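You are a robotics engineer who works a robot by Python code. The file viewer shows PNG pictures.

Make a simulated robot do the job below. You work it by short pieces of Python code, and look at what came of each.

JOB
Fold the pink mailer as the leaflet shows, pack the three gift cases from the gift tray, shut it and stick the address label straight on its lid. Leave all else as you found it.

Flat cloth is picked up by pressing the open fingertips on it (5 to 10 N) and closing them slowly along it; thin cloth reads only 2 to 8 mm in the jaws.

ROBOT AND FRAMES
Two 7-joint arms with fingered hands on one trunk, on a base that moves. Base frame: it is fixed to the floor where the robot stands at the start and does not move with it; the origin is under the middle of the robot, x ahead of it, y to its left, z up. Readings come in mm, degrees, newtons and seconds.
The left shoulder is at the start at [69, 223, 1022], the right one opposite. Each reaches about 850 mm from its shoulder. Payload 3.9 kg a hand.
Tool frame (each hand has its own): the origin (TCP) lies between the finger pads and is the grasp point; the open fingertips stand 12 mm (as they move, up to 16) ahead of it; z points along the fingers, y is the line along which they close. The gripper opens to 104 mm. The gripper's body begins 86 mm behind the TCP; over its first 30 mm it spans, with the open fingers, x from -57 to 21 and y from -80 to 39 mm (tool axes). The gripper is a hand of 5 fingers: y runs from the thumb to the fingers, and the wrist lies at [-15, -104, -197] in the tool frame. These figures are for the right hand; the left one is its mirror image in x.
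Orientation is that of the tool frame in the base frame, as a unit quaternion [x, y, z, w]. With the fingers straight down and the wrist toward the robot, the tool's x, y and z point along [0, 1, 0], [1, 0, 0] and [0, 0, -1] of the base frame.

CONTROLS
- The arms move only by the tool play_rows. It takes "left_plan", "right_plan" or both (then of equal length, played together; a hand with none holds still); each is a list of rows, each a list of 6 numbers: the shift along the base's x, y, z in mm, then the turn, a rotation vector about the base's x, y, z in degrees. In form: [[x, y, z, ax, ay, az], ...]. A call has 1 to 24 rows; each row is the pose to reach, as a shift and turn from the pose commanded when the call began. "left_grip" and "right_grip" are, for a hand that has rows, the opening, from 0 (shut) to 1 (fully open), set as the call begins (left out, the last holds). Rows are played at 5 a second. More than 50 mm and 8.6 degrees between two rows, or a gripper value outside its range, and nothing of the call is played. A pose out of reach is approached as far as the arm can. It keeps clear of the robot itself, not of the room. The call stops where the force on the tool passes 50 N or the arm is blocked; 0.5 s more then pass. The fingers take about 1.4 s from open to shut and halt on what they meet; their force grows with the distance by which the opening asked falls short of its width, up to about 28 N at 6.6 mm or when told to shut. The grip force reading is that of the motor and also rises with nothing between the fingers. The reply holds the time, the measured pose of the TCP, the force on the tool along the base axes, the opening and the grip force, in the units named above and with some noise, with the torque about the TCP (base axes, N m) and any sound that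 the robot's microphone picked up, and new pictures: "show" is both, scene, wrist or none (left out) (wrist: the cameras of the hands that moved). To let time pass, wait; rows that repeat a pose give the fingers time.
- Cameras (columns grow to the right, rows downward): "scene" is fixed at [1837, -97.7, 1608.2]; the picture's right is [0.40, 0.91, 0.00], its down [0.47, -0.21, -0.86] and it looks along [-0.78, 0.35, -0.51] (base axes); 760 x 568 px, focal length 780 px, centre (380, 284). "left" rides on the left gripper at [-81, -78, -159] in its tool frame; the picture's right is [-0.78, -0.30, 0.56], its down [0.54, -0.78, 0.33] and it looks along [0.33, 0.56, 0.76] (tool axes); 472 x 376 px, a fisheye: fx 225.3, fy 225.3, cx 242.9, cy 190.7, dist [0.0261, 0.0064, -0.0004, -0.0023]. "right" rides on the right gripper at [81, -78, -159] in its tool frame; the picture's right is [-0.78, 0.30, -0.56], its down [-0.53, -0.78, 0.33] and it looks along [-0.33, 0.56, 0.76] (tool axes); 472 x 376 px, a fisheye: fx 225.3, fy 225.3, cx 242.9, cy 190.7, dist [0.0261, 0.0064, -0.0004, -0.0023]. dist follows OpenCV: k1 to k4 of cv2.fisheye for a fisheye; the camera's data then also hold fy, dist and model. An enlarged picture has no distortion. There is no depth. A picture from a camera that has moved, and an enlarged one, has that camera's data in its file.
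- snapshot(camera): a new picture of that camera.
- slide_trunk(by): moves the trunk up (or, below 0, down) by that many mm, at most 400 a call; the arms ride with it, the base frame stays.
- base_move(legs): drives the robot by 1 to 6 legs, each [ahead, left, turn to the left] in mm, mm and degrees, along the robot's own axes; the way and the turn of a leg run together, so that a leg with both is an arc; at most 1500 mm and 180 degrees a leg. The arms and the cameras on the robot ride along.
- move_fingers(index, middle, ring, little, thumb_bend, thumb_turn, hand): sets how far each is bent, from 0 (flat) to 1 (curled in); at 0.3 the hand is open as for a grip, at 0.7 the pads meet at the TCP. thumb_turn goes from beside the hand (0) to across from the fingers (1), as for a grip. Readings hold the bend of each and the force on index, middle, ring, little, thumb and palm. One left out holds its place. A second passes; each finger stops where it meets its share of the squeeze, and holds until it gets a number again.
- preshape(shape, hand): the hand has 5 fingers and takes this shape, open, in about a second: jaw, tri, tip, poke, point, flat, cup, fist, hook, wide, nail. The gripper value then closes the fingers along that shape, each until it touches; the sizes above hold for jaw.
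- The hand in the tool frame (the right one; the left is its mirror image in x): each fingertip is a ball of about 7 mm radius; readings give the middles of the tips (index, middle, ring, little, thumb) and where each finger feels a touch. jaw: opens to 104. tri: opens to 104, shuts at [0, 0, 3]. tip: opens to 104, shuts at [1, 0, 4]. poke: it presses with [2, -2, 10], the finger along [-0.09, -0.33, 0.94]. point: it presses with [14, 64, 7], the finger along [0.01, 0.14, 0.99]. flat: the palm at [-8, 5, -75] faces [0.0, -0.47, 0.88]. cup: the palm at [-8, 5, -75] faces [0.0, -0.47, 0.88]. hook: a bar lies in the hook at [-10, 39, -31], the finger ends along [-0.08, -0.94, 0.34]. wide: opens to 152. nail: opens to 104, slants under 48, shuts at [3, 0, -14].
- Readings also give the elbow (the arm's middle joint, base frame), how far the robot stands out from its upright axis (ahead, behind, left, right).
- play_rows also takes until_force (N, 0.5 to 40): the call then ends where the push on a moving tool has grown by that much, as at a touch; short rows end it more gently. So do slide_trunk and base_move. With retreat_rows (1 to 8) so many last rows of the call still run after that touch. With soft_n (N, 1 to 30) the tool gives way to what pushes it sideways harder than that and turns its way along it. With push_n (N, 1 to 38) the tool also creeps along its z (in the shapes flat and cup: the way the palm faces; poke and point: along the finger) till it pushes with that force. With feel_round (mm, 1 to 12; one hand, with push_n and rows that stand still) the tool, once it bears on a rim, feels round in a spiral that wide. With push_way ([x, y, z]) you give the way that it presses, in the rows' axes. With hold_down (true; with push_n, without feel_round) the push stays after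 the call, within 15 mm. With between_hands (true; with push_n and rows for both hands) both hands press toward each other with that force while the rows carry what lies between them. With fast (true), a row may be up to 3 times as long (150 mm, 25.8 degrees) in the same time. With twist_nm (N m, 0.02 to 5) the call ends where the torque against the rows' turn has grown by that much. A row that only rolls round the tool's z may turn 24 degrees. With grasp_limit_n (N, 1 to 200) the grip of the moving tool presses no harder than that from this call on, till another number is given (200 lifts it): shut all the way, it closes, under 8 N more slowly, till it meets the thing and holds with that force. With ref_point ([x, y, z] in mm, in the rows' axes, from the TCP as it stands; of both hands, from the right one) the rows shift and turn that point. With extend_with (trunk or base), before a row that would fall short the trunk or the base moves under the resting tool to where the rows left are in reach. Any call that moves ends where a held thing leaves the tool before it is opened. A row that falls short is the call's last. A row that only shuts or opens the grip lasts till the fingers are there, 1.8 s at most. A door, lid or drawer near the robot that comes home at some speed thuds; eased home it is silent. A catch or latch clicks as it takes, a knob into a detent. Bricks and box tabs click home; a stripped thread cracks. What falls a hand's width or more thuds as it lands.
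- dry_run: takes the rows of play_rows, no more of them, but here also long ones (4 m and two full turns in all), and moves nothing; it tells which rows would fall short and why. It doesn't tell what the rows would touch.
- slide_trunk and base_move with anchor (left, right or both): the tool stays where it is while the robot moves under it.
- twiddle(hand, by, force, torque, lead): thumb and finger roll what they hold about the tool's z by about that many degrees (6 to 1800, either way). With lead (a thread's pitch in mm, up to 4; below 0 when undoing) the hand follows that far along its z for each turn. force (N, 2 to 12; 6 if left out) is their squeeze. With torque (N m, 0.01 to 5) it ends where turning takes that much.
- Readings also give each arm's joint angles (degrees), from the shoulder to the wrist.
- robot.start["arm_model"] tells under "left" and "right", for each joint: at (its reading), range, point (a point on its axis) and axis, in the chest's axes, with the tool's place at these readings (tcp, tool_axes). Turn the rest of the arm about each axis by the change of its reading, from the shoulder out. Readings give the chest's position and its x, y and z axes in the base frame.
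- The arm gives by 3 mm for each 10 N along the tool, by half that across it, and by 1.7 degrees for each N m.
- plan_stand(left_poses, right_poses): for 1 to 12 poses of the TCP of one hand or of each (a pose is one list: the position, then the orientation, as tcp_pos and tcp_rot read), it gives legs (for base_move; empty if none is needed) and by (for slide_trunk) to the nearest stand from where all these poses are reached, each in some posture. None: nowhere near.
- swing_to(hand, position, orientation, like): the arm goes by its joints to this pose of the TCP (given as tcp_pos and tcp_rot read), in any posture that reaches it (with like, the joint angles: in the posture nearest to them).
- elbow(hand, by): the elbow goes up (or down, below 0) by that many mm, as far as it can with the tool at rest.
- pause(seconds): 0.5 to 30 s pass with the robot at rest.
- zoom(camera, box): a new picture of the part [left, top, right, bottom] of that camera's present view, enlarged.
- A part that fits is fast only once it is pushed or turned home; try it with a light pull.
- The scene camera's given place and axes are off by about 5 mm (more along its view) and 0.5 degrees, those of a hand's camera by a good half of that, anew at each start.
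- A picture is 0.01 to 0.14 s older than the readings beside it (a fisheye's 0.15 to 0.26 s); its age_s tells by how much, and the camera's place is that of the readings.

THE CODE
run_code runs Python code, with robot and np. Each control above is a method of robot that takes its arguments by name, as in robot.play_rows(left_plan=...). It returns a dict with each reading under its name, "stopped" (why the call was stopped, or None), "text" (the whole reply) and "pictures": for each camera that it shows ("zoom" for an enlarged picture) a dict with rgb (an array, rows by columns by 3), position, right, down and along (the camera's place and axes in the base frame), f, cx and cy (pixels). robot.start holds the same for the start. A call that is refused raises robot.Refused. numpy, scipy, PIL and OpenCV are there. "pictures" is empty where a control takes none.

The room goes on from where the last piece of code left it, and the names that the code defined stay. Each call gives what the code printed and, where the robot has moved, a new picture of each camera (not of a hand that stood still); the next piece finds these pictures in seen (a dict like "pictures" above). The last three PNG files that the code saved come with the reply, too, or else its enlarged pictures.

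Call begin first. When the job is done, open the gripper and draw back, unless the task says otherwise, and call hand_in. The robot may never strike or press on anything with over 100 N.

Request:
begin()

```text
The code runs in /workdir/runs/start0.
time_s: 0.0
left_tcp_pos: [649.8, 224.4, 892.2]
left_tcp_rot: [0.707, 0.708, -0.001, 0.0]
left_contact_force: [0.0, -0.6, 0.3]
left_moment: [0.03, -0.01, 0.01]
left_opening: 103.8
left_finger_force: 0.0
left_shape: jaw
left_bend: [0.3, 0.3, 0.3, 0.3, 0.3, 0.97]
left_finger forces: [0.1, 0.0, 0.0, 0.1, 0.0, 0.0]
left_fingertips: [[-5.9, 58.1, 2.5], [11.7, 58.4, 4.2], [27.8, 60.2, -0.5], [42.2, 57.2, -18.9], [-0.3, -58.6, 1.3]]
left_joint angles: [84.1, 36.3, -48.9, 88.6, 48.8, -89.8, 36.3]
left_elbow: [333.6, 406.2, 948.7]
right_tcp_pos: [429.9, 78.4, 1025.9]
right_tcp_rot: [0.707, 0.707, -0.001, 0.0]
right_contact_force: [-0.6, 0.5, 0.0]
right_moment: [-0.01, -0.01, 0.01]
right_opening: 103.3
right_finger_force: 0.1
right_shape: jaw
right_bend: [0.3, 0.3, 0.3, 0.3, 0.3, 0.97]
right_finger forces: [0.0, 0.0, 0.1, 0.1, 0.1, 0.1]
right_fingertips: [[5.9, 57.5, 2.5], [-10.6, 59.3, 4.5], [-28.3, 58.5, 0.7], [-42.5, 56.9, -18.9], [-0.1, -59.1, 1.8]]
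right_joint angles: [133.5, 6.3, -82.8, 101.0, -94.1, 97.4, -85.9]
right_elbow: [345.7, -238.8, 1195.8]
trunk travel left (down, up): [-150.0, 241.0]
robot x, y, heading: [0.3, -1.7, 0.1]
stands out: [726.0, 431.0, 487.0, 294.0]
chest position: [32.1, 1.7, 1029.1]
chest axes: [[0.978, -0.0003, -0.2084], [0.0, 1.0, -0.0013], [0.2084, 0.0013, 0.978]]
at 0 s; pictures: scene, right, left
```

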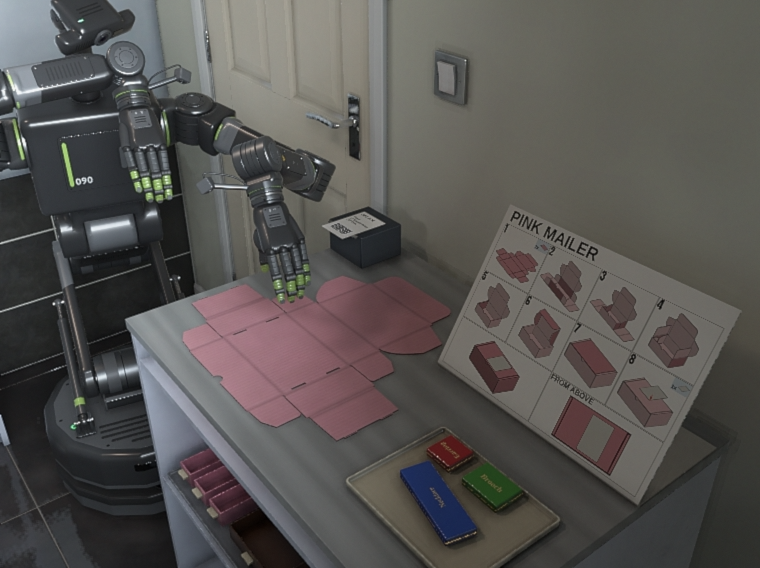

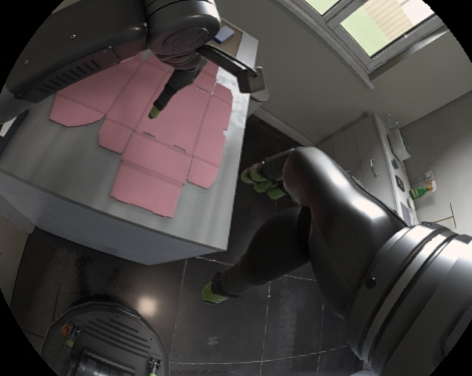

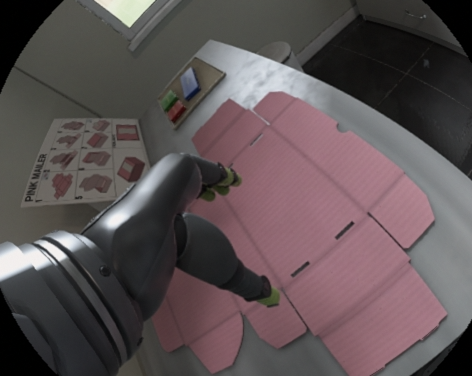

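```python
import numpy as np, cv2, json
from PIL import Image
print(robot.start.keys())
for k,v in robot.start['pictures'].items():
    print(k,{a:b for a,b in v.items() if a!='rgb'})
def save(n,p): Image.fromarray(p if isinstance(p,np.ndarray) else p['rgb']).save(n+'.png')
r=robot.zoom(camera='scene',box=[430,195,750,510]); save('a',r['pictures']['zoom']); print({a:b for a,b in r['pictures']['zoom'].items() if a!='rgb'}, r['pictures']['zoom']['rgb'].shape)
r=robot.zoom(camera='scene',box=[170,250,470,460]); save('b',r['pictures']['zoom'])
r=robot.zoom(camera='left',box=[10,105,160,220]); save('c',r['pictures']['zoom'])
print(robot.start['arm_model'])
```

```text
dict_keys(['stopped', 'text', 'time_s', 'left_tcp_pos', 'left_tcp_rot', 'left_contact_force', 'left_moment', 'left_opening', 'left_finger_force', 'left_shape', 'left_bend', 'left_finger forces', 'left_fingertips', 'left_joint angles', 'left_elbow', 'right_tcp_pos', 'right_tcp_rot', 'right_contact_force', 'right_moment', 'right_opening', 'right_finger_force', 'right_shape', 'right_bend', 'right_finger forces', 'right_fingertips', 'right_joint angles', 'right_elbow', 'trunk travel left (down, up)', 'robot x, y, heading', 'stands out', 'chest position', 'chest axes', 'pictures', 'arm_model'])
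scene {'position': array([1837. ,  -97.7, 1608.2]), 'right': array([0.4049, 0.9144, 0.    ]), 'down': array([ 0.4701, -0.2082, -0.8577]), 'along': array([-0.7843,  0.3473, -0.5141]), 'f': 780.3, 'cx': 380.0, 'cy': 284.0, 'age_s': 0.084}
right {'position': array([ 351.3,  159.8, 1185.4]), 'right': array([ 0.2963, -0.7756,  0.5574]), 'down': array([-0.7774, -0.5349, -0.331 ]), 'along': array([ 0.5549, -0.3352, -0.7614]), 'f': 225.3, 'cx': 242.9, 'cy': 190.7, 'fy': 225.3, 'dist': array([ 0.0261,  0.0064, -0.0004, -0.0023]), 'model': 'fisheye', 'age_s': 0.229}
left {'position': array([ 572.9,  143.6, 1051.9]), 'right': array([-0.2964, -0.7766, -0.5559]), 'down': array([-0.7764,  0.5348, -0.3334]), 'along': array([ 0.5562,  0.3328, -0.7615]), 'f': 225.3, 'cx': 242.9, 'cy': 190.7, 'fy': 225.3, 'dist': array([ 0.0261,  0.0064, -0.0004, -0.0023]), 'model': 'fisheye', 'age_s': 0.191}
{'position': array([1837. ,  -97.7, 1608.2]), 'right': array([0.4049, 0.9144, 0.    ]), 'down': array([ 0.4701, -0.2082, -0.8577]), 'along': array([-0.7843,  0.3473, -0.5141]), 'f': 1407.0, 'cx': 74.8, 'cy': 160.5, 'age_s': 0.084} (568, 760, 3)
{'left': {'at': [84.1, 36.3, -48.94, 88.57, 48.75, -89.8, 36.34], 'range': [[-66.0, 170.0], [-23.0, 147.0], [-147.0, 147.0], [2.0, 144.0], [-164.0, 164.0], [-115.0, 115.0], [-172.0, 172.0]], 'point': [[37.1, 152.2, 0.4], [37.1, 221.7, 0.5], [115.9, 279.9, -7.3], [309.9, 403.6, -13.5], [377.0, 358.3, 43.2], [486.0, 236.3, 167.8], [527.5, 236.4, 131.8]], 'axis': [[0.0003, -1.0, -0.0013], [0.1001, -0.0013, 0.995], [-0.8017, -0.5924, 0.0799], [0.3116, -0.5282, -0.7899], [-0.53, 0.5933, -0.6059], [-0.3875, -0.805, -0.4493], [-0.7561, -0.0012, 0.6544]], 'slides': [False, False, False, False, False, False, False], 'tcp': [629.5, 221.6, -3.1], 'tool_axes': [[-0.0002,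 1.0, 0.0015], [0.9777, -0.0001, 0.2101], [0.2101, 0.0016, -0.9777]]}, 'right': {'at': [133.51, 6.3, -82.84, 101.04, -94.08, 97.42, -85.87], 'range': [[-66.0, 170.0], [-23.0, 147.0], [-147.0, 147.0], [2.0, 144.0], [-164.0, 164.0], [-115.0, 115.0], [-172.0, 172.0]], 'point': [[37.2, -154.9, 0.0], [37.2, -224.4, -0.1], [107.9, -235.3, 67.3], [272.6, -240.9, 228.0], [272.7, -143.6, 245.2], [242.9, 59.8, 251.8], [284.4, 59.9, 215.8]], 'axis': [[0.0003, -1.0, -0.0013], [0.6904, 0.0011, -0.7235], [0.7191, -0.1104, 0.6861], [-0.6948, -0.1249, 0.7082], [-0.145, 0.9889, 0.0321], [-0.6531, -0.0713, -0.7539], [0.7558, 0.0016, -0.6549]], 'slides': [False, False, False, False, False, False, False], 'tcp': [386.3, 75.2, 80.9], 'tool_axes': [[-0.0007, 1.0, 0.0016], [0.9778, 0.0004, 0.2095], [0.2095, 0.0017, -0.9778]]}}
at 0 s; pictures: a.png, b.png, c.png
```

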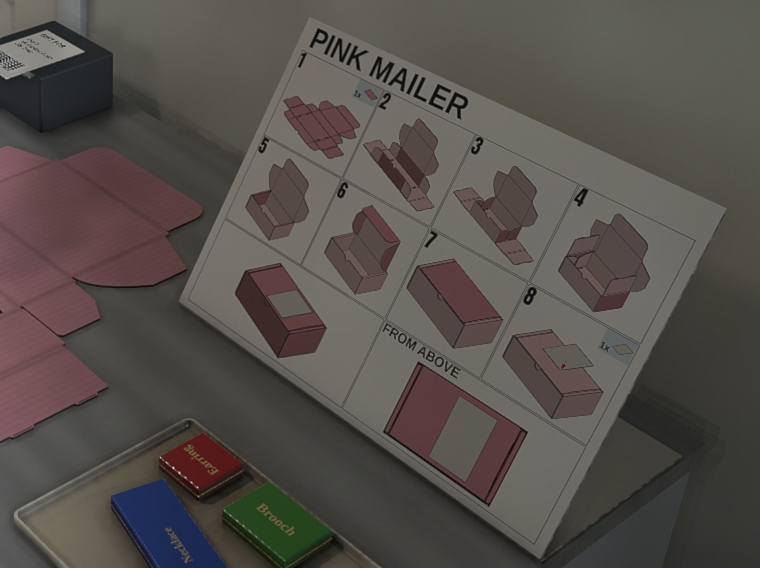

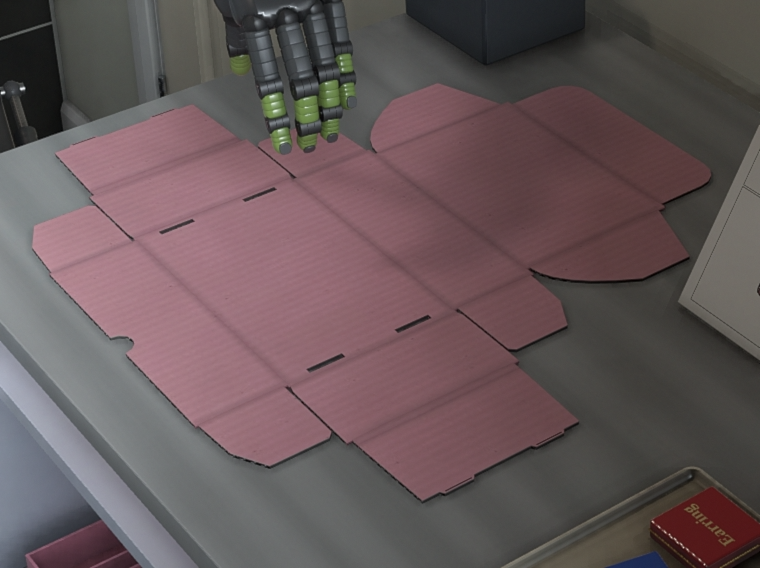

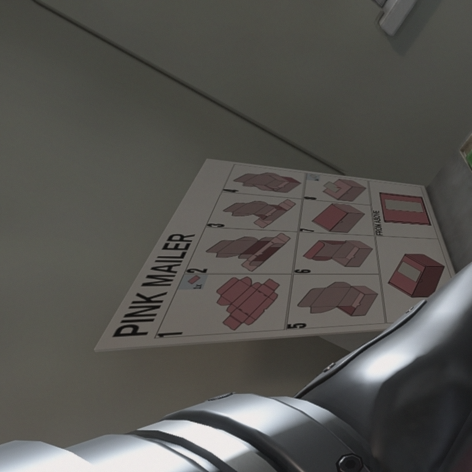

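```python
def zs(cam,box,name=None,gain=1.0):
    p=robot.zoom(camera=cam,box=box)['pictures']['zoom']
    if name:
        im=np.clip(p['rgb'].astype(float)*gain,0,255).astype(np.uint8); save(name,im)
    return p
zs('scene',[480,225,610,322],'a',1.8)
zs('scene',[580,270,710,375],'b',1.8)
zs('scene',[455,270,585,400],'c',1.8)
```

```text
at 0 s; pictures: a.png, b.png, c.png
```

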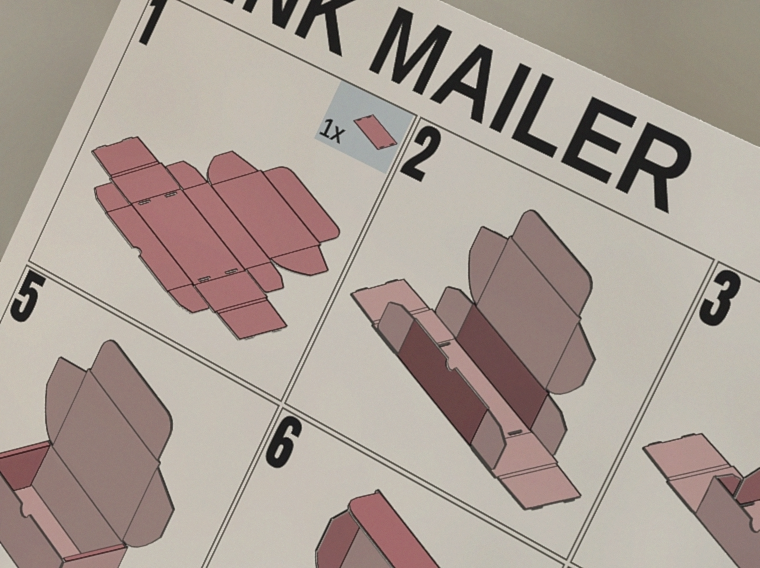

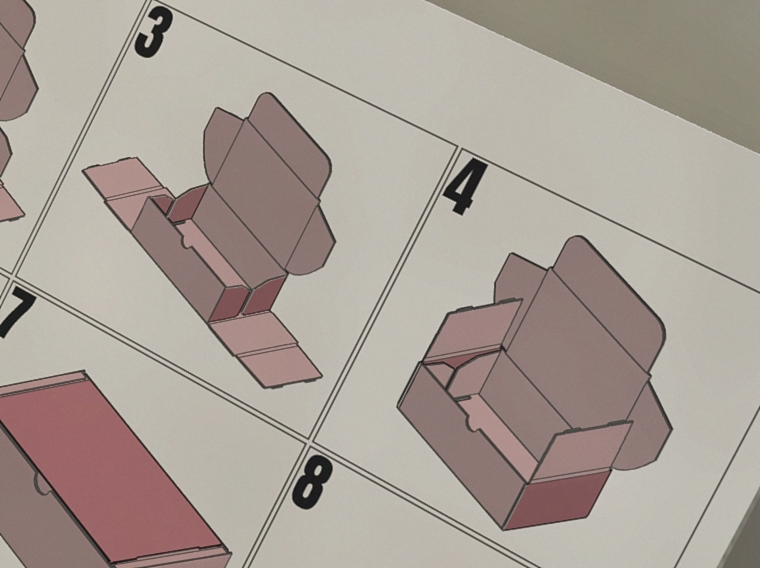

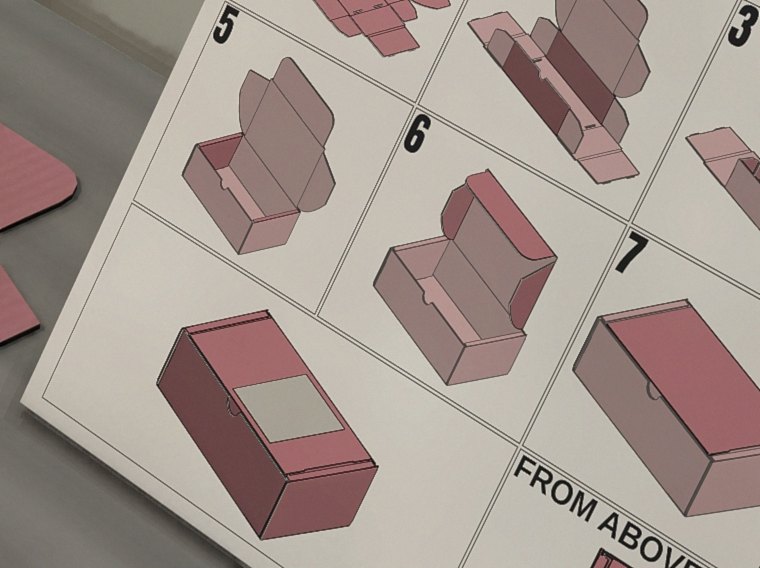

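```python
zs('scene',[540,330,700,480],'a',1.8)
zs('scene',[305,190,415,275],'b',1.6)
zs('scene',[335,410,575,568],'c',1.4)
```

```text
at 0 s; pictures: a.png, b.png, c.png
```

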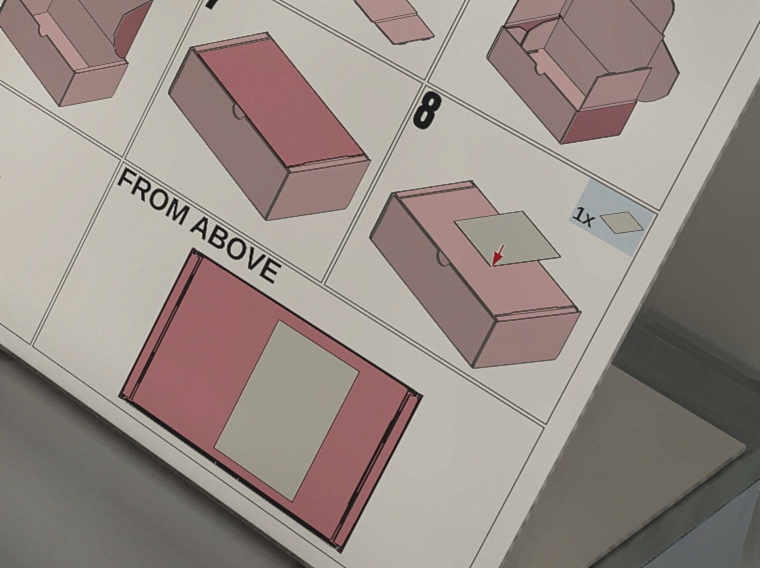

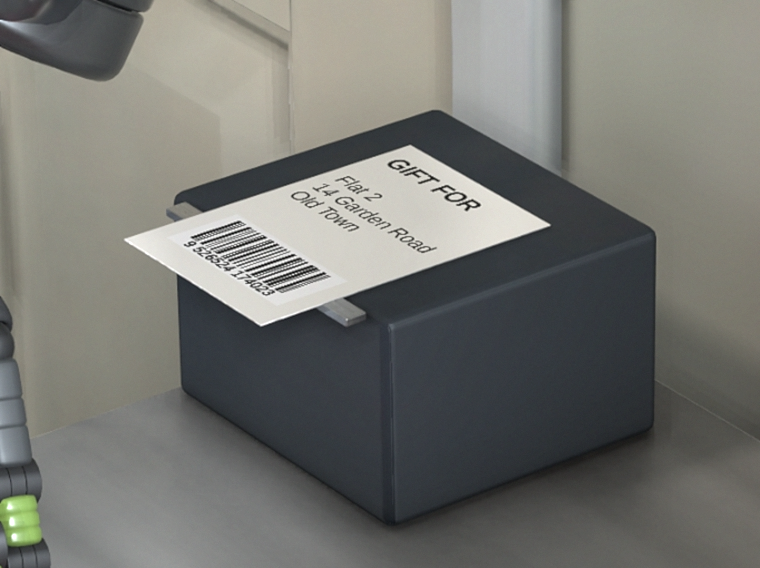

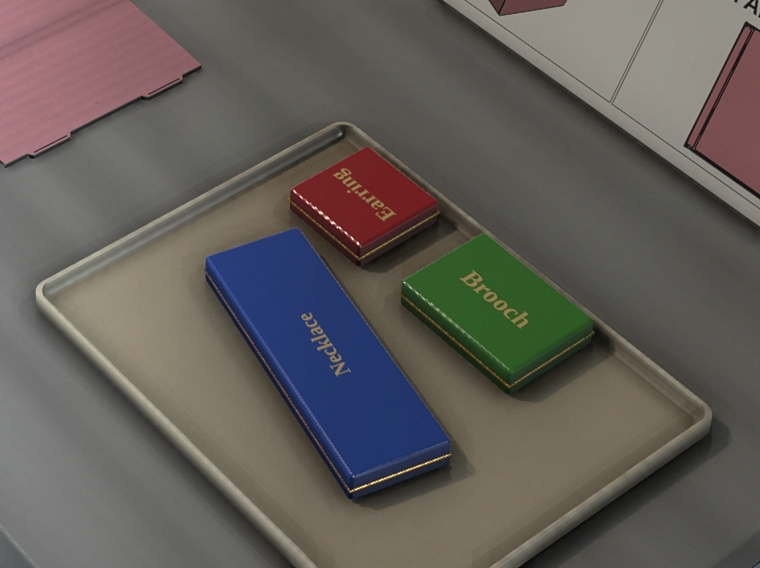

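```python
lib = r'''
import numpy as np, cv2
from PIL import Image
from scipy.spatial.transform import Rotation as Rot
np.set_printoptions(precision=1,suppress=True,linewidth=160)
def ray(p,u,v):
    x=(u-p['cx'])/p['f']; y=(v-p['cy'])/p.get('fy',p['f'])
    if p.get('model')=='fisheye':
        td=np.hypot(x,y); k=p['dist']; t=td
        for i in range(12):
            t=td/(1+k[0]*t**2+k[1]*t**4+k[2]*t**6+k[3]*t**8)
        s=np.sin(t)/max(td,1e-9); d=np.array([x*s,y*s,np.cos(t)])
    else: d=np.array([x,y,1.])
    d=d[0]*np.array(p['right'])+d[1]*np.array(p['down'])+d[2]*np.array(p['along'])
    return np.array(p['position'],float),d/np.linalg.norm(d)
def proj(p,X):
    X=np.atleast_2d(np.array(X,float))-np.array(p['position'])
    x=X@np.array(p['right']);y=X@np.array(p['down']);z=X@np.array(p['along'])
    if p.get('model')=='fisheye':
        r=np.hypot(x,y); t=np.arctan2(r,z);k=p['dist']
        td=t*(1+k[0]*t**2+k[1]*t**4+k[2]*t**6+k[3]*t**8)
        u=x/r*td;v=y/r*td
    else: u=x/z;v=y/z
    return np.stack([p['cx']+p['f']*u,p['cy']+p.get('fy',p['f'])*v],1)
def onz(p,u,v,z):
    o,d=ray(p,u,v); return o+d*(z-o[2])/d[2]
def tri(*obs):
    A=np.zeros((3,3));b=np.zeros(3);R=[]
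    for p,u,v in obs:
        o,d=ray(p,u,v);M=np.eye(3)-np.outer(d,d);A+=M;b+=M@o;R.append((o,M))
    X=np.linalg.solve(A,b); return X,[round(float(np.linalg.norm(M@(X-o))),1) for o,M in R]
'''
open('lib.py','w').write(lib); exec(lib)
S0=robot.start['pictures']
Z1=zs('scene',[170,250,470,460])
ZL=zs('left',[230,170,460,376],'a',1.3)
ZR=zs('right',[40,50,250,260],'b',1.3)
for n,(a,b) in {'slot1':((177,226),(345,230)),'slot2':((259,194),(300,269)),'slot4':((412,323),(257,140))}.items():
    print(n,tri((Z1,*a),(S0['left'],*b)))
print(tri((S0['scene'],126,320),(S0['right'],227,249)))
```

```text
slot1 (array([636.6, 152.9, 786.2]), [3.8, 3.8])
slot2 (array([621. , 220.8, 788.1]), [4.5, 4.5])
slot4 (array([837.1, 229.4, 797. ]), [28.4, 28.4])
(array([500.6, -35.3, 779.5]), [2.8, 2.8])
at 0 s; pictures: a.png, b.png
```

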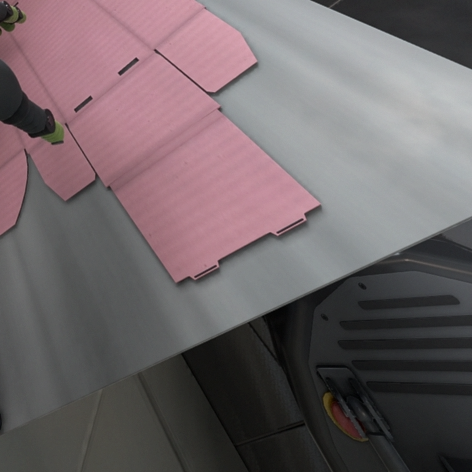

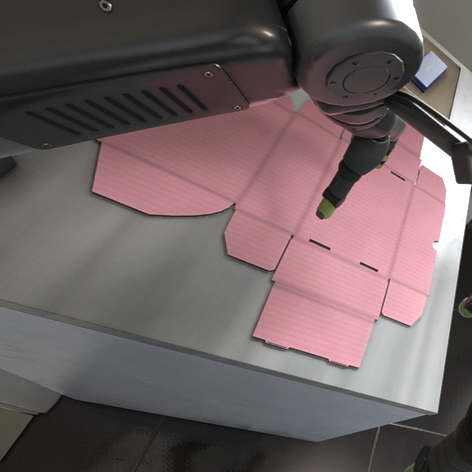

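```python
lib2=r'''
def topview(p,x0,x1,y0,y1,z,s=2.0,grid=50,gain=1.3):
    xs=np.arange(x0,x1,1/s); ys=np.arange(y1,y0,-1/s)
    X,Y=np.meshgrid(xs,ys); P=np.stack([X.ravel(),Y.ravel(),np.full(X.size,z)],1)
    uv=proj(p,P).astype(np.float32)
    im=cv2.remap(p['rgb'],uv[:,0].reshape(X.shape)-0.5,uv[:,1].reshape(X.shape)-0.5,cv2.INTER_CUBIC)
    im=np.clip(im*gain,0,255).astype(np.uint8)
    if grid:
        ov=im.copy()
        for x in range(int(np.ceil(x0/grid)*grid),int(x1),grid):
            c=int((x-x0)*s); cv2.line(ov,(c,0),(c,im.shape[0]),(0,255,255),1); cv2.putText(im,str(x),(c+2,12),0,0.4,(255,255,0),1)
        for y in range(int(np.ceil(y0/grid)*grid),int(y1),grid):
            c=int((y1-y)*s); cv2.line(ov,(0,c),(im.shape[1],c),(0,255,255),1); cv2.putText(im,str(y),(2,c-2),0,0.4,(255,255,0),1)
        im=cv2.addWeighted(im,0.75,ov,0.25,0)
    return im
'''
exec(lib2)
save('a',topview(S0['scene'],400,1500,-100,700,781,s=1.0))
save('b',topview(Z1,470,1030,0,530,783,s=2.0))
save('c',topview(S0['left'],470,1030,0,530,783,s=2.0))
```

```text
at 0 s; pictures: a.png, b.png, c.png
```

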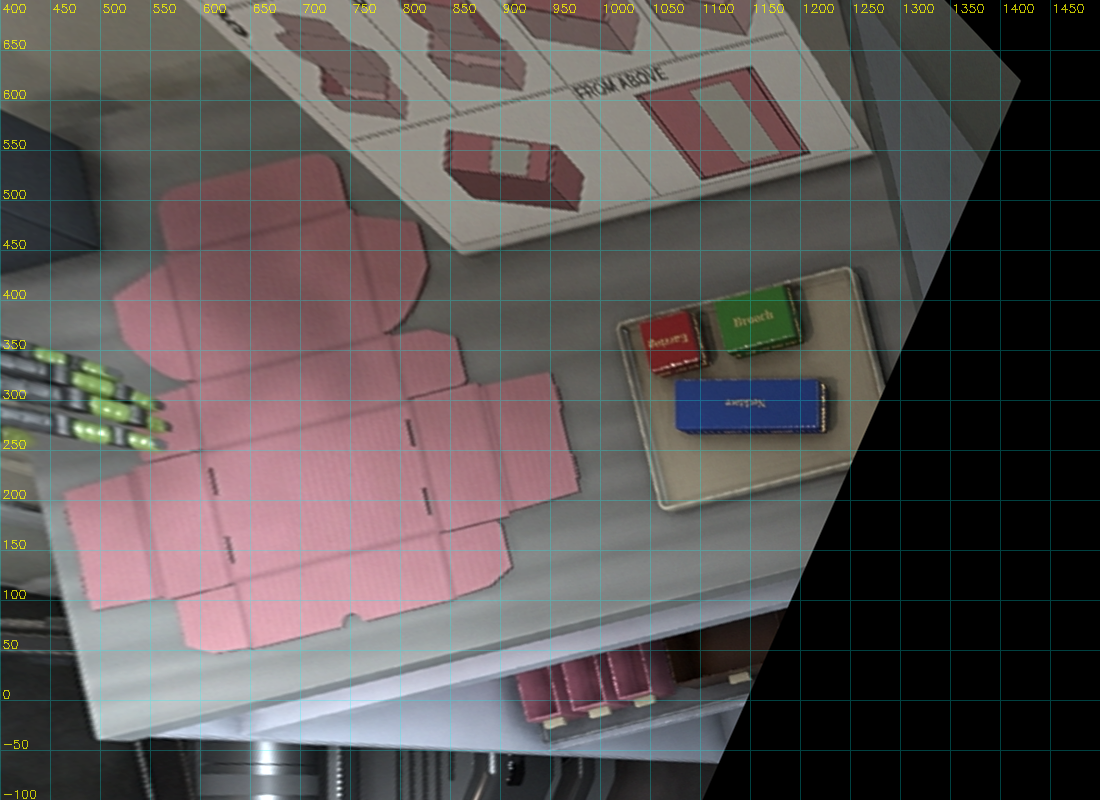

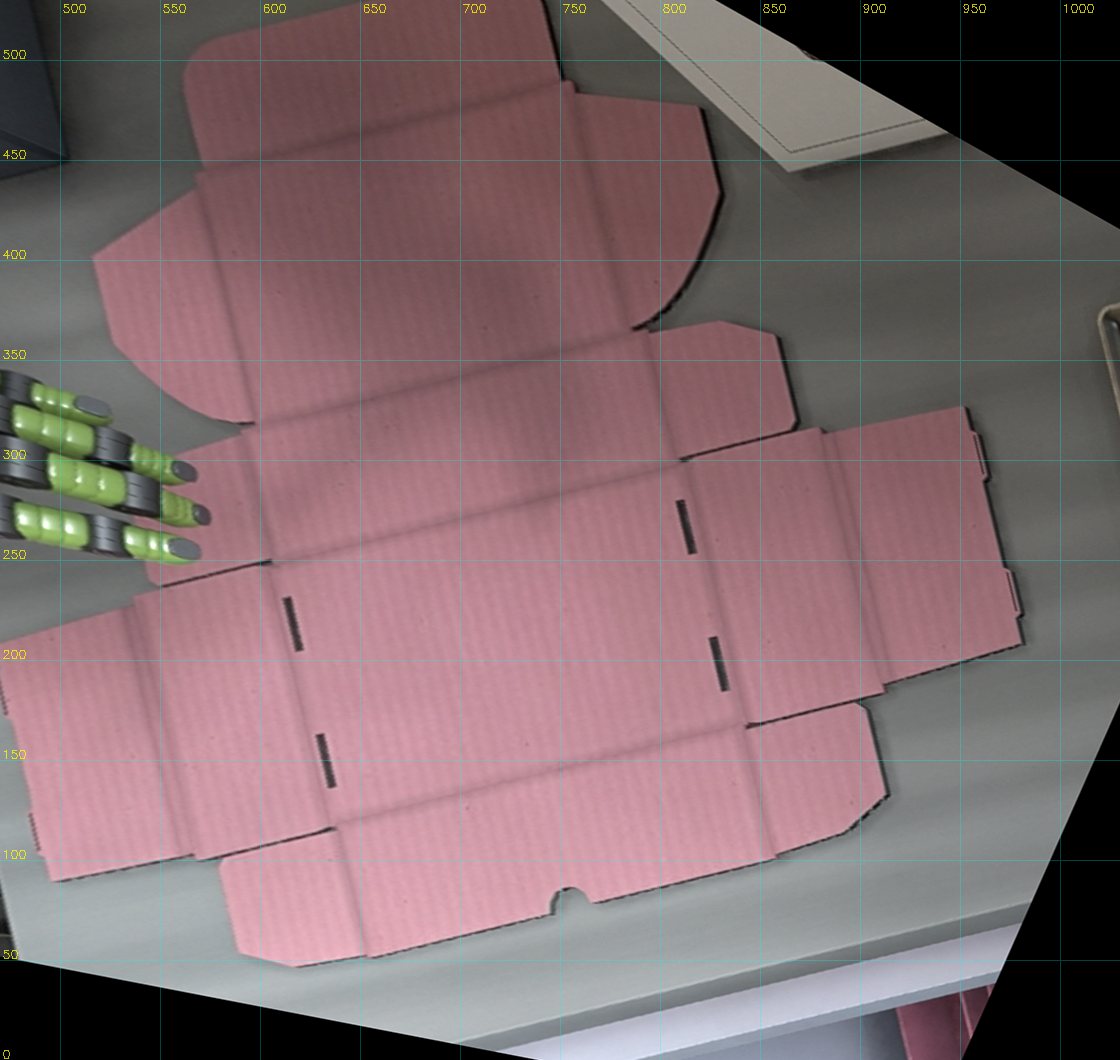

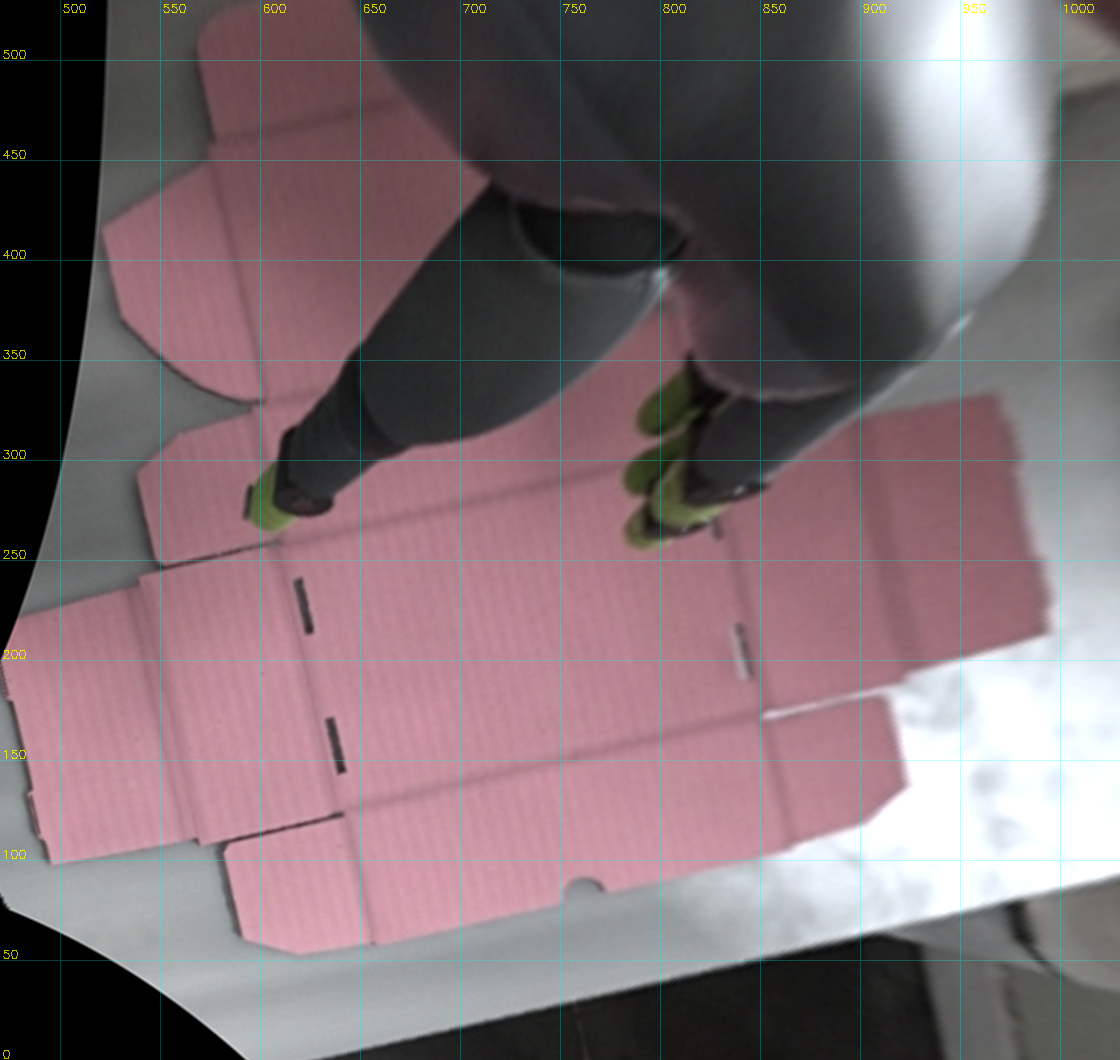

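```python
R0=robot.snapshot(camera='right')['pictures']['right']
save('a',topview(R0,-700,2200,-1800,700,0,s=0.36,grid=200,gain=2.0))
L0=robot.snapshot(camera='left')['pictures']['left']
save('b',topview(L0,-700,2200,-1800,700,0,s=0.36,grid=200,gain=2.0))
save('c',topview(S0['scene'],-700,900,-700,700,0,s=0.6,grid=100,gain=2.0))
```

```text
at 0 s; pictures: a.png, b.png, c.png
```

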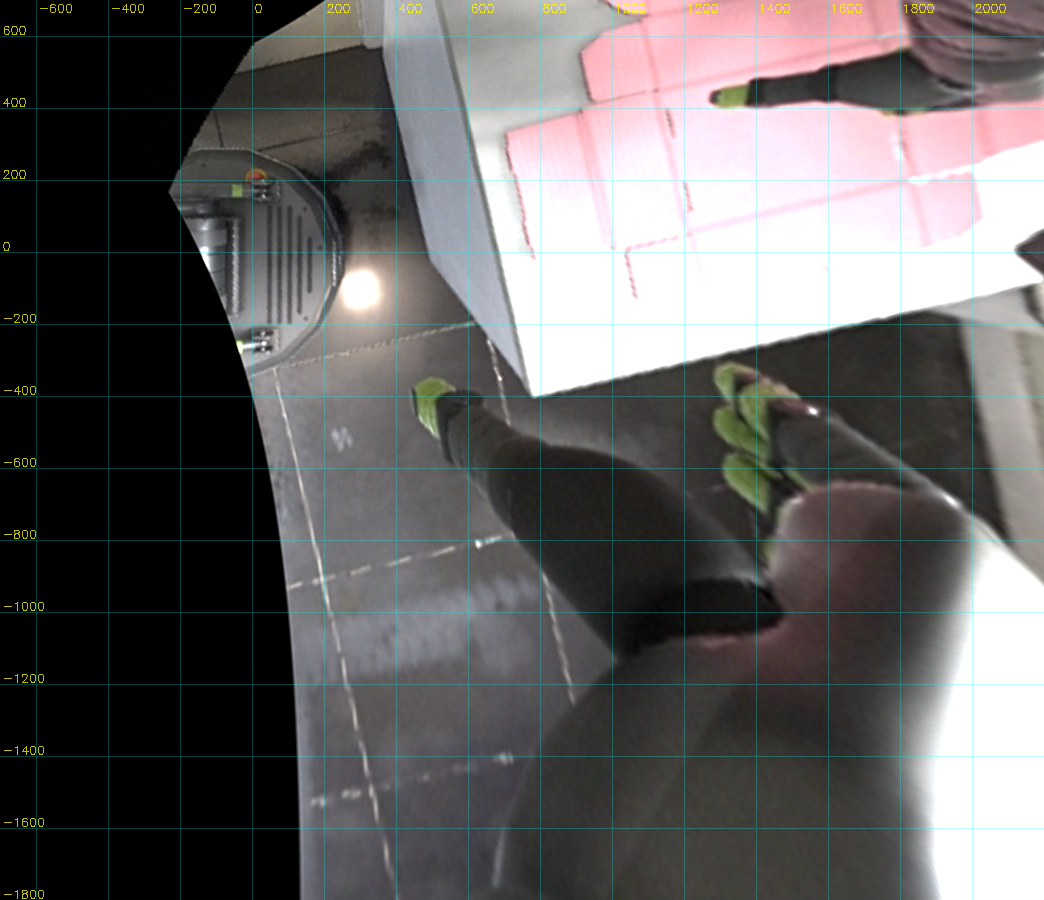

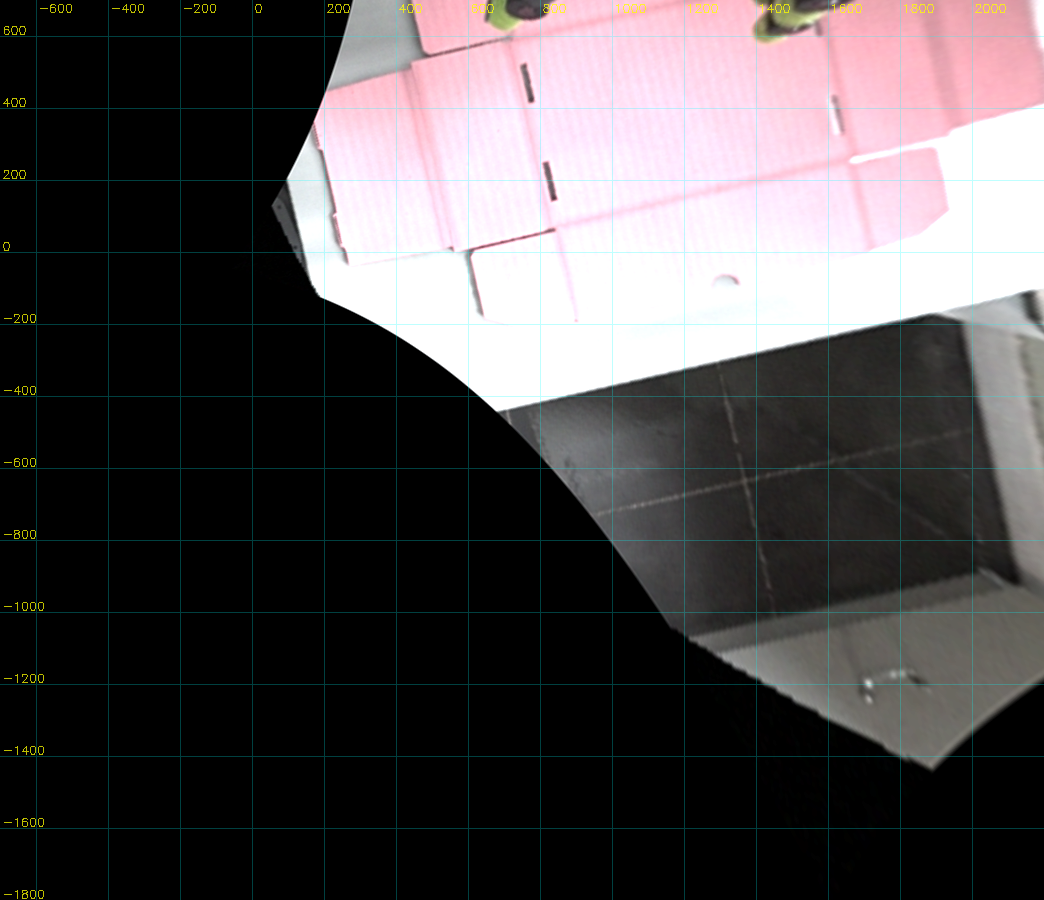

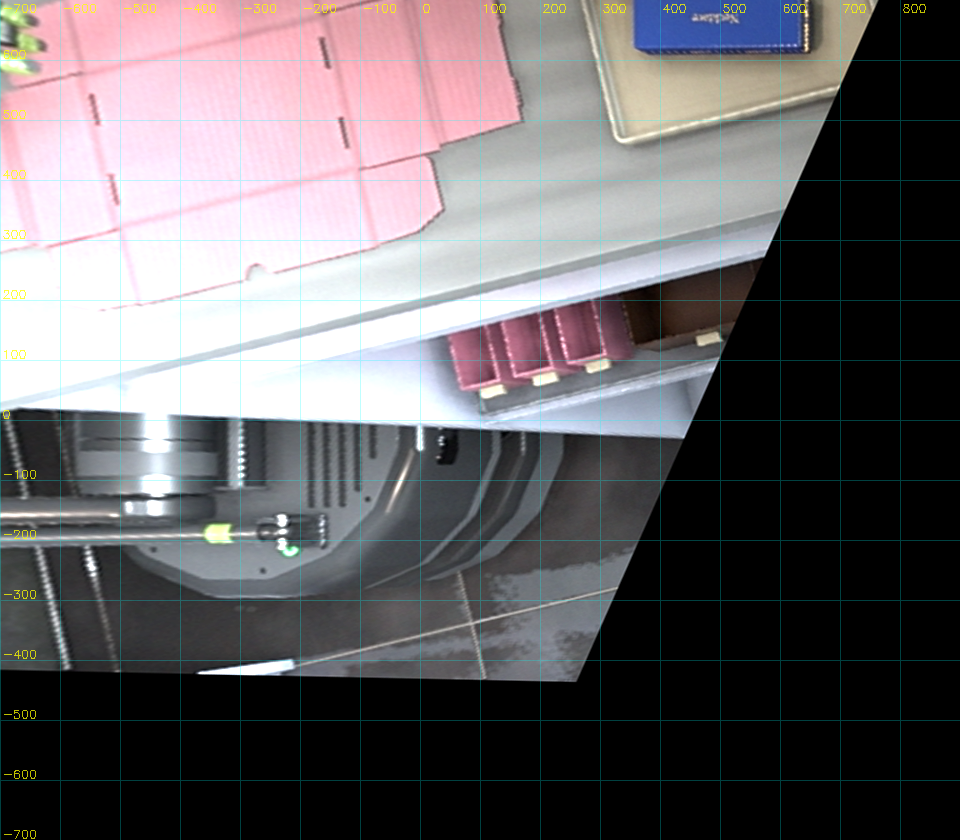

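```python
lib3=r'''
TH=np.radians(13.7); O=np.array([498.,-38.,0]); RT=Rot.from_rotvec([0,0,TH])
def W(p): return O+RT.apply(np.array(p,float))
def T(p): return RT.inv().apply(np.array(p,float)-O)
def camT(p):
    q=dict(p); q['position']=T(p['position'])
    for k in('right','down','along'): q[k]=RT.inv().apply(np.array(p[k],float))
    return q
ST={'r':None}
def upd(r):
    ST['r']=r; return r
def pose(h):
    r=ST['r']; return T(r[h+'_tcp_pos']), RT.inv()*Rot.from_quat(r[h+'_tcp_rot'])
def tips(h):
    p,R=pose(h); return p+R.apply(np.array(ST['r'][h+'_fingertips'],float))
def force(h): return RT.inv().apply(np.array(ST['r'][h+'_contact_force'],float))
def RA(z,y):
    z=np.array(z,float);z/=np.linalg.norm(z);y=np.array(y,float);y-=z*(y@z);y/=np.linalg.norm(y)
    return Rot.from_matrix(np.stack([np.cross(y,z),y,z],1))
def rv(x,y,z): return Rot.from_rotvec(np.radians([x,y,z]))
def stat(hs=('left','right')):
    r=ST['r']
    if r.get('stopped'): print('STOPPED:',r['stopped'])
    for h in hs:
        p,R=pose(h);M=R.as_matrix()
        print(h[0].upper(),'p',p,'z',np.round(M[:,2],2).tolist(),'y',np.round(M[:,1],2).tolist(),'F',force(h),'open',r[h+'_opening'],'ff',r[h+'_finger forces'],'q',np.round(r[h+'_joint angles']).astype(int).tolist())
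    extra=[l for l in r['text'].split('\n') if not l.startswith(('left_','right_','time_s','trunk travel','robot x','stands out','chest '))]
    if extra: print('  ',' | '.join(extra))
'''
exec(lib3); upd(robot.start); stat()
def rowsfor(p0,R0,wps,step=40,astep=7.5,n=None):
    # wps: list of (p,R) in table frame -> list of absolute poses
    out=[];p,R=p0,R0
    for (p1,R1) in wps:
        p1=np.array(p1,float); d=(R1*R.inv()).as_rotvec()
        k=n or max(1,int(np.ceil(max(np.linalg.norm(p1-p)/step,np.degrees(np.linalg.norm(d))/astep))))
        for i in range(1,k+1): out.append((p+(p1-p)*i/k,Rot.from_rotvec(d*i/k)*R))
        p,R=p1,R1
    return out
def rel(p0,R0,ps):
    return [list(RT.apply(p-p0))+list(np.degrees(RT.apply((R*R0.inv()).as_rotvec()))) for p,R in ps]
p,R=pose('right')
tp=T([250,-380,1100]); tR=rv(0,0,-90)*R
print(robot.dry_run(right_plan=rel(p,R,[(tp,tR)]))['text'])
```

```text
L p [209.6 219.  892.2] z [-0.0, -0.0, -1.0] y [0.97, -0.24, -0.0] F [-0.1 -0.6  0.3] open 103.8 ff [0.1, 0.0, 0.0, 0.1, 0.0, 0.0] q [84, 36, -49, 89, 49, -90, 36]
R p [ -38.6  129.2 1025.9] z [-0.0, -0.0, -1.0] y [0.97, -0.24, -0.0] F [-0.5  0.6  0. ] open 103.3 ff [0.0, 0.0, 0.1, 0.1, 0.1, 0.1] q [134, 6, -83, 101, -94, 97, -86]
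right hand would fall short: row 1 (row 1: joint 1, 6 at its end (1 is at the shoulder); short by 177.0 mm and 32.0 degrees; another posture of the arm reaches the last pose; with extend_with the robot looks for a place from which the rows are in reach)
right fingertips at the last pose, as now bent (base frame): [[255.0, -440.0, 1098.0], [238.0, -441.0, 1097.0], [221.0, -441.0, 1101.0], [206.0, -439.0, 1120.0], [249.0, -323.0, 1099.0]]
at 0 s; pictures: scene
```

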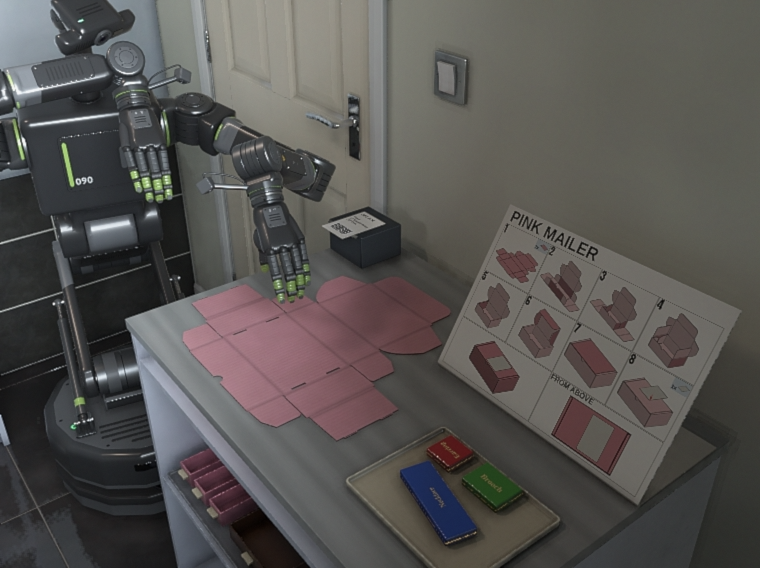

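```python
lib4=r'''
from scipy.optimize import least_squares
AM=robot.start['arm_model']
def chest():
    r=ST['r']; M=np.array(r['chest axes']).T
    return T(r['chest position']), RT.inv()*Rot.from_matrix(M)
def _rm(a,t):
    K=np.array([[0,-a[2],a[1]],[a[2],0,-a[0]],[-a[1],a[0],0]]); return np.eye(3)+np.sin(t)*K+(1-np.cos(t))*K@K
_AM={h:dict(ax=[np.array(a)/np.linalg.norm(a) for a in AM[h]['axis']],pt=[np.array(a) for a in AM[h]['point']],at=np.array(AM[h]['at']),tcp=np.array(AM[h]['tcp']),R=Rot.from_matrix(np.array(AM[h]['tool_axes']).T).as_matrix(),rg=np.array(AM[h]['range'])) for h in AM}
def fk(h,q,ch=None):
    m=_AM[h]; cp,cR=ch or chest(); R=cR.as_matrix(); t=cp.copy(); pts=[]
    for i in range(7):
        pts.append(R@m['pt'][i]+t)
        Ri=_rm(m['ax'][i],np.radians(q[i]-m['at'][i])); t=t+R@(m['pt'][i]-Ri@m['pt'][i]); R=R@Ri
    return R@m['tcp']+t, R@m['R'], pts
def ik(h,p,R,q0=None,ch=None,margin=4,reg=0.02):
    m=_AM[h]; ch=ch or chest(); Rm=R.as_matrix(); p=np.array(p,float)
    if q0 is None: q0=ST['r'][h+'_joint angles']
    lo,hi=m['rg'][:,0]+margin,m['rg'][:,1]-margin
    q0=np.clip(np.array(q0,float),lo+.1,hi-.1)
    def f(q):
        a,B,_=fk(h,q,ch); return np.r_[a-p,200*Rot.from_matrix(B@Rm.T).as_rotvec(),reg*(q-q0)]
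    s=least_squares(f,q0,bounds=(lo,hi),max_nfev=60)
    e=f(s.x); return s.x,np.linalg.norm(e[:3]),np.degrees(np.linalg.norm(e[3:6])/200)
def ikall(h,p,R,ch=None,n=14,show=True):
    m=_AM[h]; rng=np.random.default_rng(0); out=[]
    for i in range(n):
        q0=m['rg'][:,0]+(m['rg'][:,1]-m['rg'][:,0])*rng.uniform(.15,.85,7)
        q,e,a=ik(h,p,R,q0,ch)
        if e<2 and a<1:
            mg=np.min(np.minimum(q-m['rg'][:,0],m['rg'][:,1]-q)); out.append((mg,q,fk(h,q,ch)[2][3]))
    out.sort(key=lambda x:-x[0])
    if show:
        for mg,q,el in out[:6]: print(round(mg),np.round(q).astype(int).tolist(),'elbow',el)
    return out
'''
exec(lib4)
for h in('left','right'):
    a,B,pts=fk(h,ST['r'][h+'_joint angles']);print(a,pose(h)[0],pts)
q=np.array(ST['r']['right_joint angles']);
import time;t=time.time()
ikall('right',tp,tR);print(time.time()-t)
print()
ikall('right',T([450,-250,1000]),pose('right')[1]);
```

```text
[206.6 218.2 894.8] [209.6 219.  892.2] [array([-371.9,  288.2, 1021.6]), array([-355.4,  355.7, 1021.6]), array([-268.3,  394.3,  997.4]), array([-55.9, 469.8, 950.8]), array([  8.5, 407.5, 992.4]), array([ 108.4,  257.8, 1091.9]), array([ 140.5,  249.9, 1048. ])]
[ -41.8  128.7 1027.9] [ -38.6  129.2 1025.9] [array([-444.6,  -10.2, 1021.6]), array([-461.1,  -77.7, 1021.5]), array([-382.8, -108. , 1072.7]), array([-195. , -159.3, 1195.6]), array([-168.4,  -65.7, 1212.3]), array([-147.1,  138.5, 1224.9]), array([-115. ,  130.8, 1181.1])]
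4 [109, -19, 24, 125, -123, -104, -32] elbow [-138.3  -54.7 1076.4]
4 [109, -19, 24, 125, -123, -104, -32] elbow [-138.3  -54.7 1076.4]
4 [38, 143, 13, 125, 121, -109, 113] elbow [-604.2 -242.1 1267. ]
4 [38, 143, 13, 125, 121, -109, 113] elbow [-604.2 -242.1 1267. ]
4 [38, 143, 13, 125, -59, 109, -67] elbow [-604.2 -242.1 1267. ]
4 [38, 143, 13, 125, -59, 109, -67] elbow [-604.2 -242.1 1267. ]
1.984447956085205

20 [139, 65, -96, 124, 87, -86, 59] elbow [-409.  -388.6 1113.1]
20 [-7, 123, 44, 124, -84, 67, -122] elbow [-450.8 -356.6 1194.3]
10 [101, 60, -50, 124, -102, 105, -124] elbow [-353.3 -387.6 1031.4]
9 [8, 138, 20, 124, 107, -47, 54] elbow [-475.4 -292.3 1269.5]
4 [10, 143, 16, 124, -69, 42, -129] elbow [-478.  -271.9 1285.7]
4 [93, 56, -40, 124, 75, -111, 55] elbow [-333.3 -379.7 1006.7]
at 0 s; pictures: none, as the robot has not moved
```

```python
p,R=pose('right')
for tp,yaw in [([520,-250,1000],-35),([500,-350,1000],-50)]:
    tR=rv(0,0,yaw)*R
    ps=rowsfor(p,R,[(T(tp),tR)])
    print(len(ps),robot.dry_run(right_plan=rel(p,R,ps))['text'])
    ikall('right',T(tp),tR)
```

```text
9 every row is in reach
right fingertips at the last pose, as now bent (base frame): [[570.0, -280.0, 998.0], [561.0, -294.0, 997.0], [551.0, -308.0, 1001.0], [541.0, -319.0, 1020.0], [471.0, -218.0, 999.0]]
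14 [156, 42, -127, 109, 90, -83, 91] elbow [-356.2 -315.9 1221.5]
13 [133, 48, -96, 109, -103, 102, -91] elbow [-321.1 -350.7 1138.3]
4 [-17, 143, 43, 109, -85, 75, -89] elbow [-366.7 -292.4 1251.2]
4 [-17, 143, 43, 109, 95, -75, 91] elbow [-366.6 -292.4 1251.2]
4 [119, 48, -78, 109, 70, -111, 87] elbow [-299.9 -354.2 1094.4]
4 [-17, 143, 43, 109, 95, -75, 91] elbow [-366.7 -292.4 1251.2]
11 every row is in reach
right fingertips at the last pose, as now bent (base frame): [[541.0, -392.0, 998.0], [528.0, -404.0, 997.0], [515.0, -415.0, 1001.0], [503.0, -423.0, 1020.0], [461.0, -306.0, 999.0]]
14 [147, 58, -114, 109, 79, -101, 92] elbow [-388.1 -370.7 1150.2]
5 [-5, 142, 23, 109, 98, -72, 93] elbow [-416.8 -290.  1268. ]
4 [128, 60, -90, 109, 72, -111, 89] elbow [-367.1 -381.7 1102. ]
4 [-4, 143, 22, 109, 99, -70, 92] elbow [-417.  -285.2 1272. ]
4 [-4, 143, 22, 109, -81, 70, -88] elbow [-417.  -285.2 1272. ]
4 [-4, 143, 22, 109, -81, 70, -88] elbow [-417.  -285.2 1272. ]
at 0 s; pictures: scene
```

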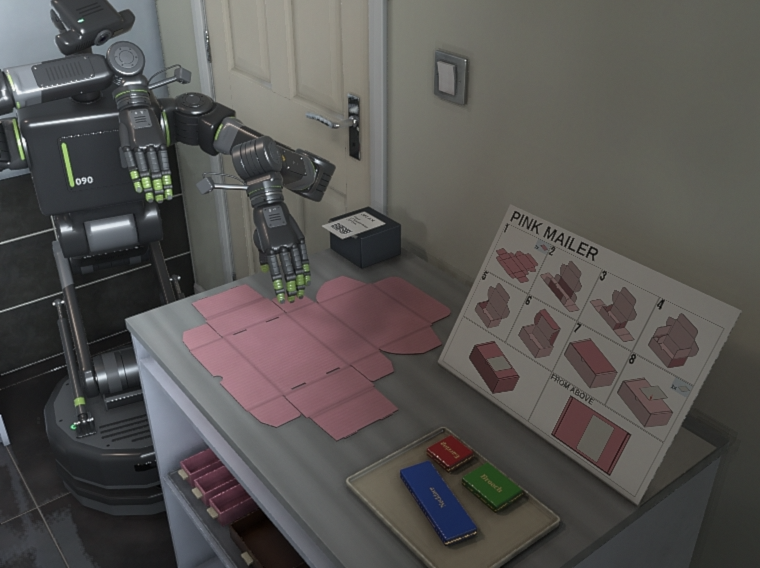

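```python
lib5=r'''
CMD={}
def sync(h=None):
    for k in ([h] if h else ['left','right']): CMD[k]=pose(k)
def play(L=None,R=None,lg=None,rg=None,quiet=False,**kw):
    # L,R: lists of absolute (p,Rot) in table frame
    n=max(len(L or []),len(R or []))
    P={'left':L,'right':R}
    for h in P:
        if P[h]: P[h]=list(P[h])+[P[h][-1]]*(n-len(P[h]))
    G={'left':lg,'right':rg}
    for i in range(0,n,24):
        a=dict(kw)
        for h in P:
            if P[h]:
                a[h+'_plan']=[[float(x) for x in r] for r in rel(*CMD[h],P[h][i:i+24])]
                if G[h] is not None and i==0: a[h+'_grip']=float(G[h])
        r=upd(robot.play_rows(**a))
        odd=bool(r['stopped']) or 'short' in r['text'] or any(k in kw for k in('push_n','soft_n'))
        for h in P:
            if P[h]:
                if odd: sync(h)
                else: CMD[h]=P[h][i:i+24][-1]
        if r['stopped'] or 'short' in r['text']: break
    if not quiet or r['stopped'] or 'short' in r['text']: stat([h for h in P if P[h]])
    return r
def path(h,wps,**k):
    ww=[];R=CMD[h][1]
    for w in wps:
        if isinstance(w,tuple) and len(w)==2: p,R=w
        else: p=w
        ww.append((np.array(p,float),R))
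    return rowsfor(*CMD[h],ww,**k)
def go(h,*wps,g=None,step=40,astep=7.5,n=None,hold=0,**kw):
    ps=path(h,wps,step=step,astep=astep,n=n); ps+= [ps[-1]]*hold
    return play(L=ps,lg=g,**kw) if h=='left' else play(R=ps,rg=g,**kw)
def by(h,d,**kw): return go(h,CMD[h][0]+np.array(d,float),**kw)
def dry(h,*wps,**k):
    ps=path(h,wps,**k)
    if len(ps)>24: ps=[ps[int(round(i))] for i in np.linspace(0,len(ps)-1,24)]
    t=robot.dry_run(**{h+'_plan':[[float(x) for x in r] for r in rel(*CMD[h],ps)]})['text']; print(t.split('\n')[0])
def snap(c): return camT(robot.snapshot(camera=c)['pictures'][c])
def zoom(c,box,name=None,gain=1.3): return camT(zs(c,[int(b) for b in box],name,gain))
'''
exec(lib5); sync()
go('left',CMD['left'][0]+[-60,0,110])
go('right',(T([500,-350,1000]),rv(0,0,-50)*CMD['right'][1]))
R0=robot.snapshot(camera='right')['pictures']['right']
save('a',topview(R0,-900,2000,-1800,700,0,s=0.36,grid=200,gain=1.5))
```

```text
L p [ 147.3  217.4 1004.7] z [-0.0, -0.0, -1.0] y [0.97, -0.24, -0.0] F [ 0.5 -0.3 -1.1] open 103.5 ff [0.1, 0.1, 0.1, 0.0, 0.0, 0.0] q [95, 36, -46, 96, 56, -106, 42]
   left joints allow a turn about the tool's z of: [110.0, -120.0]
R p [ -73.8 -306.8 1006. ] z [-0.0, -0.0, -1.0] y [0.45, -0.89, -0.0] F [-0.3 -0.9  0.9] open 103.8 ff [0.0, 0.0, 0.0, 0.0, 0.0, 0.0] q [141, 60, -104, 109, -103, 106, -90]
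   right joints allow a turn about the tool's z of: [80.0, -70.0]
at 5 s; pictures: scene, right, left, a.png
```

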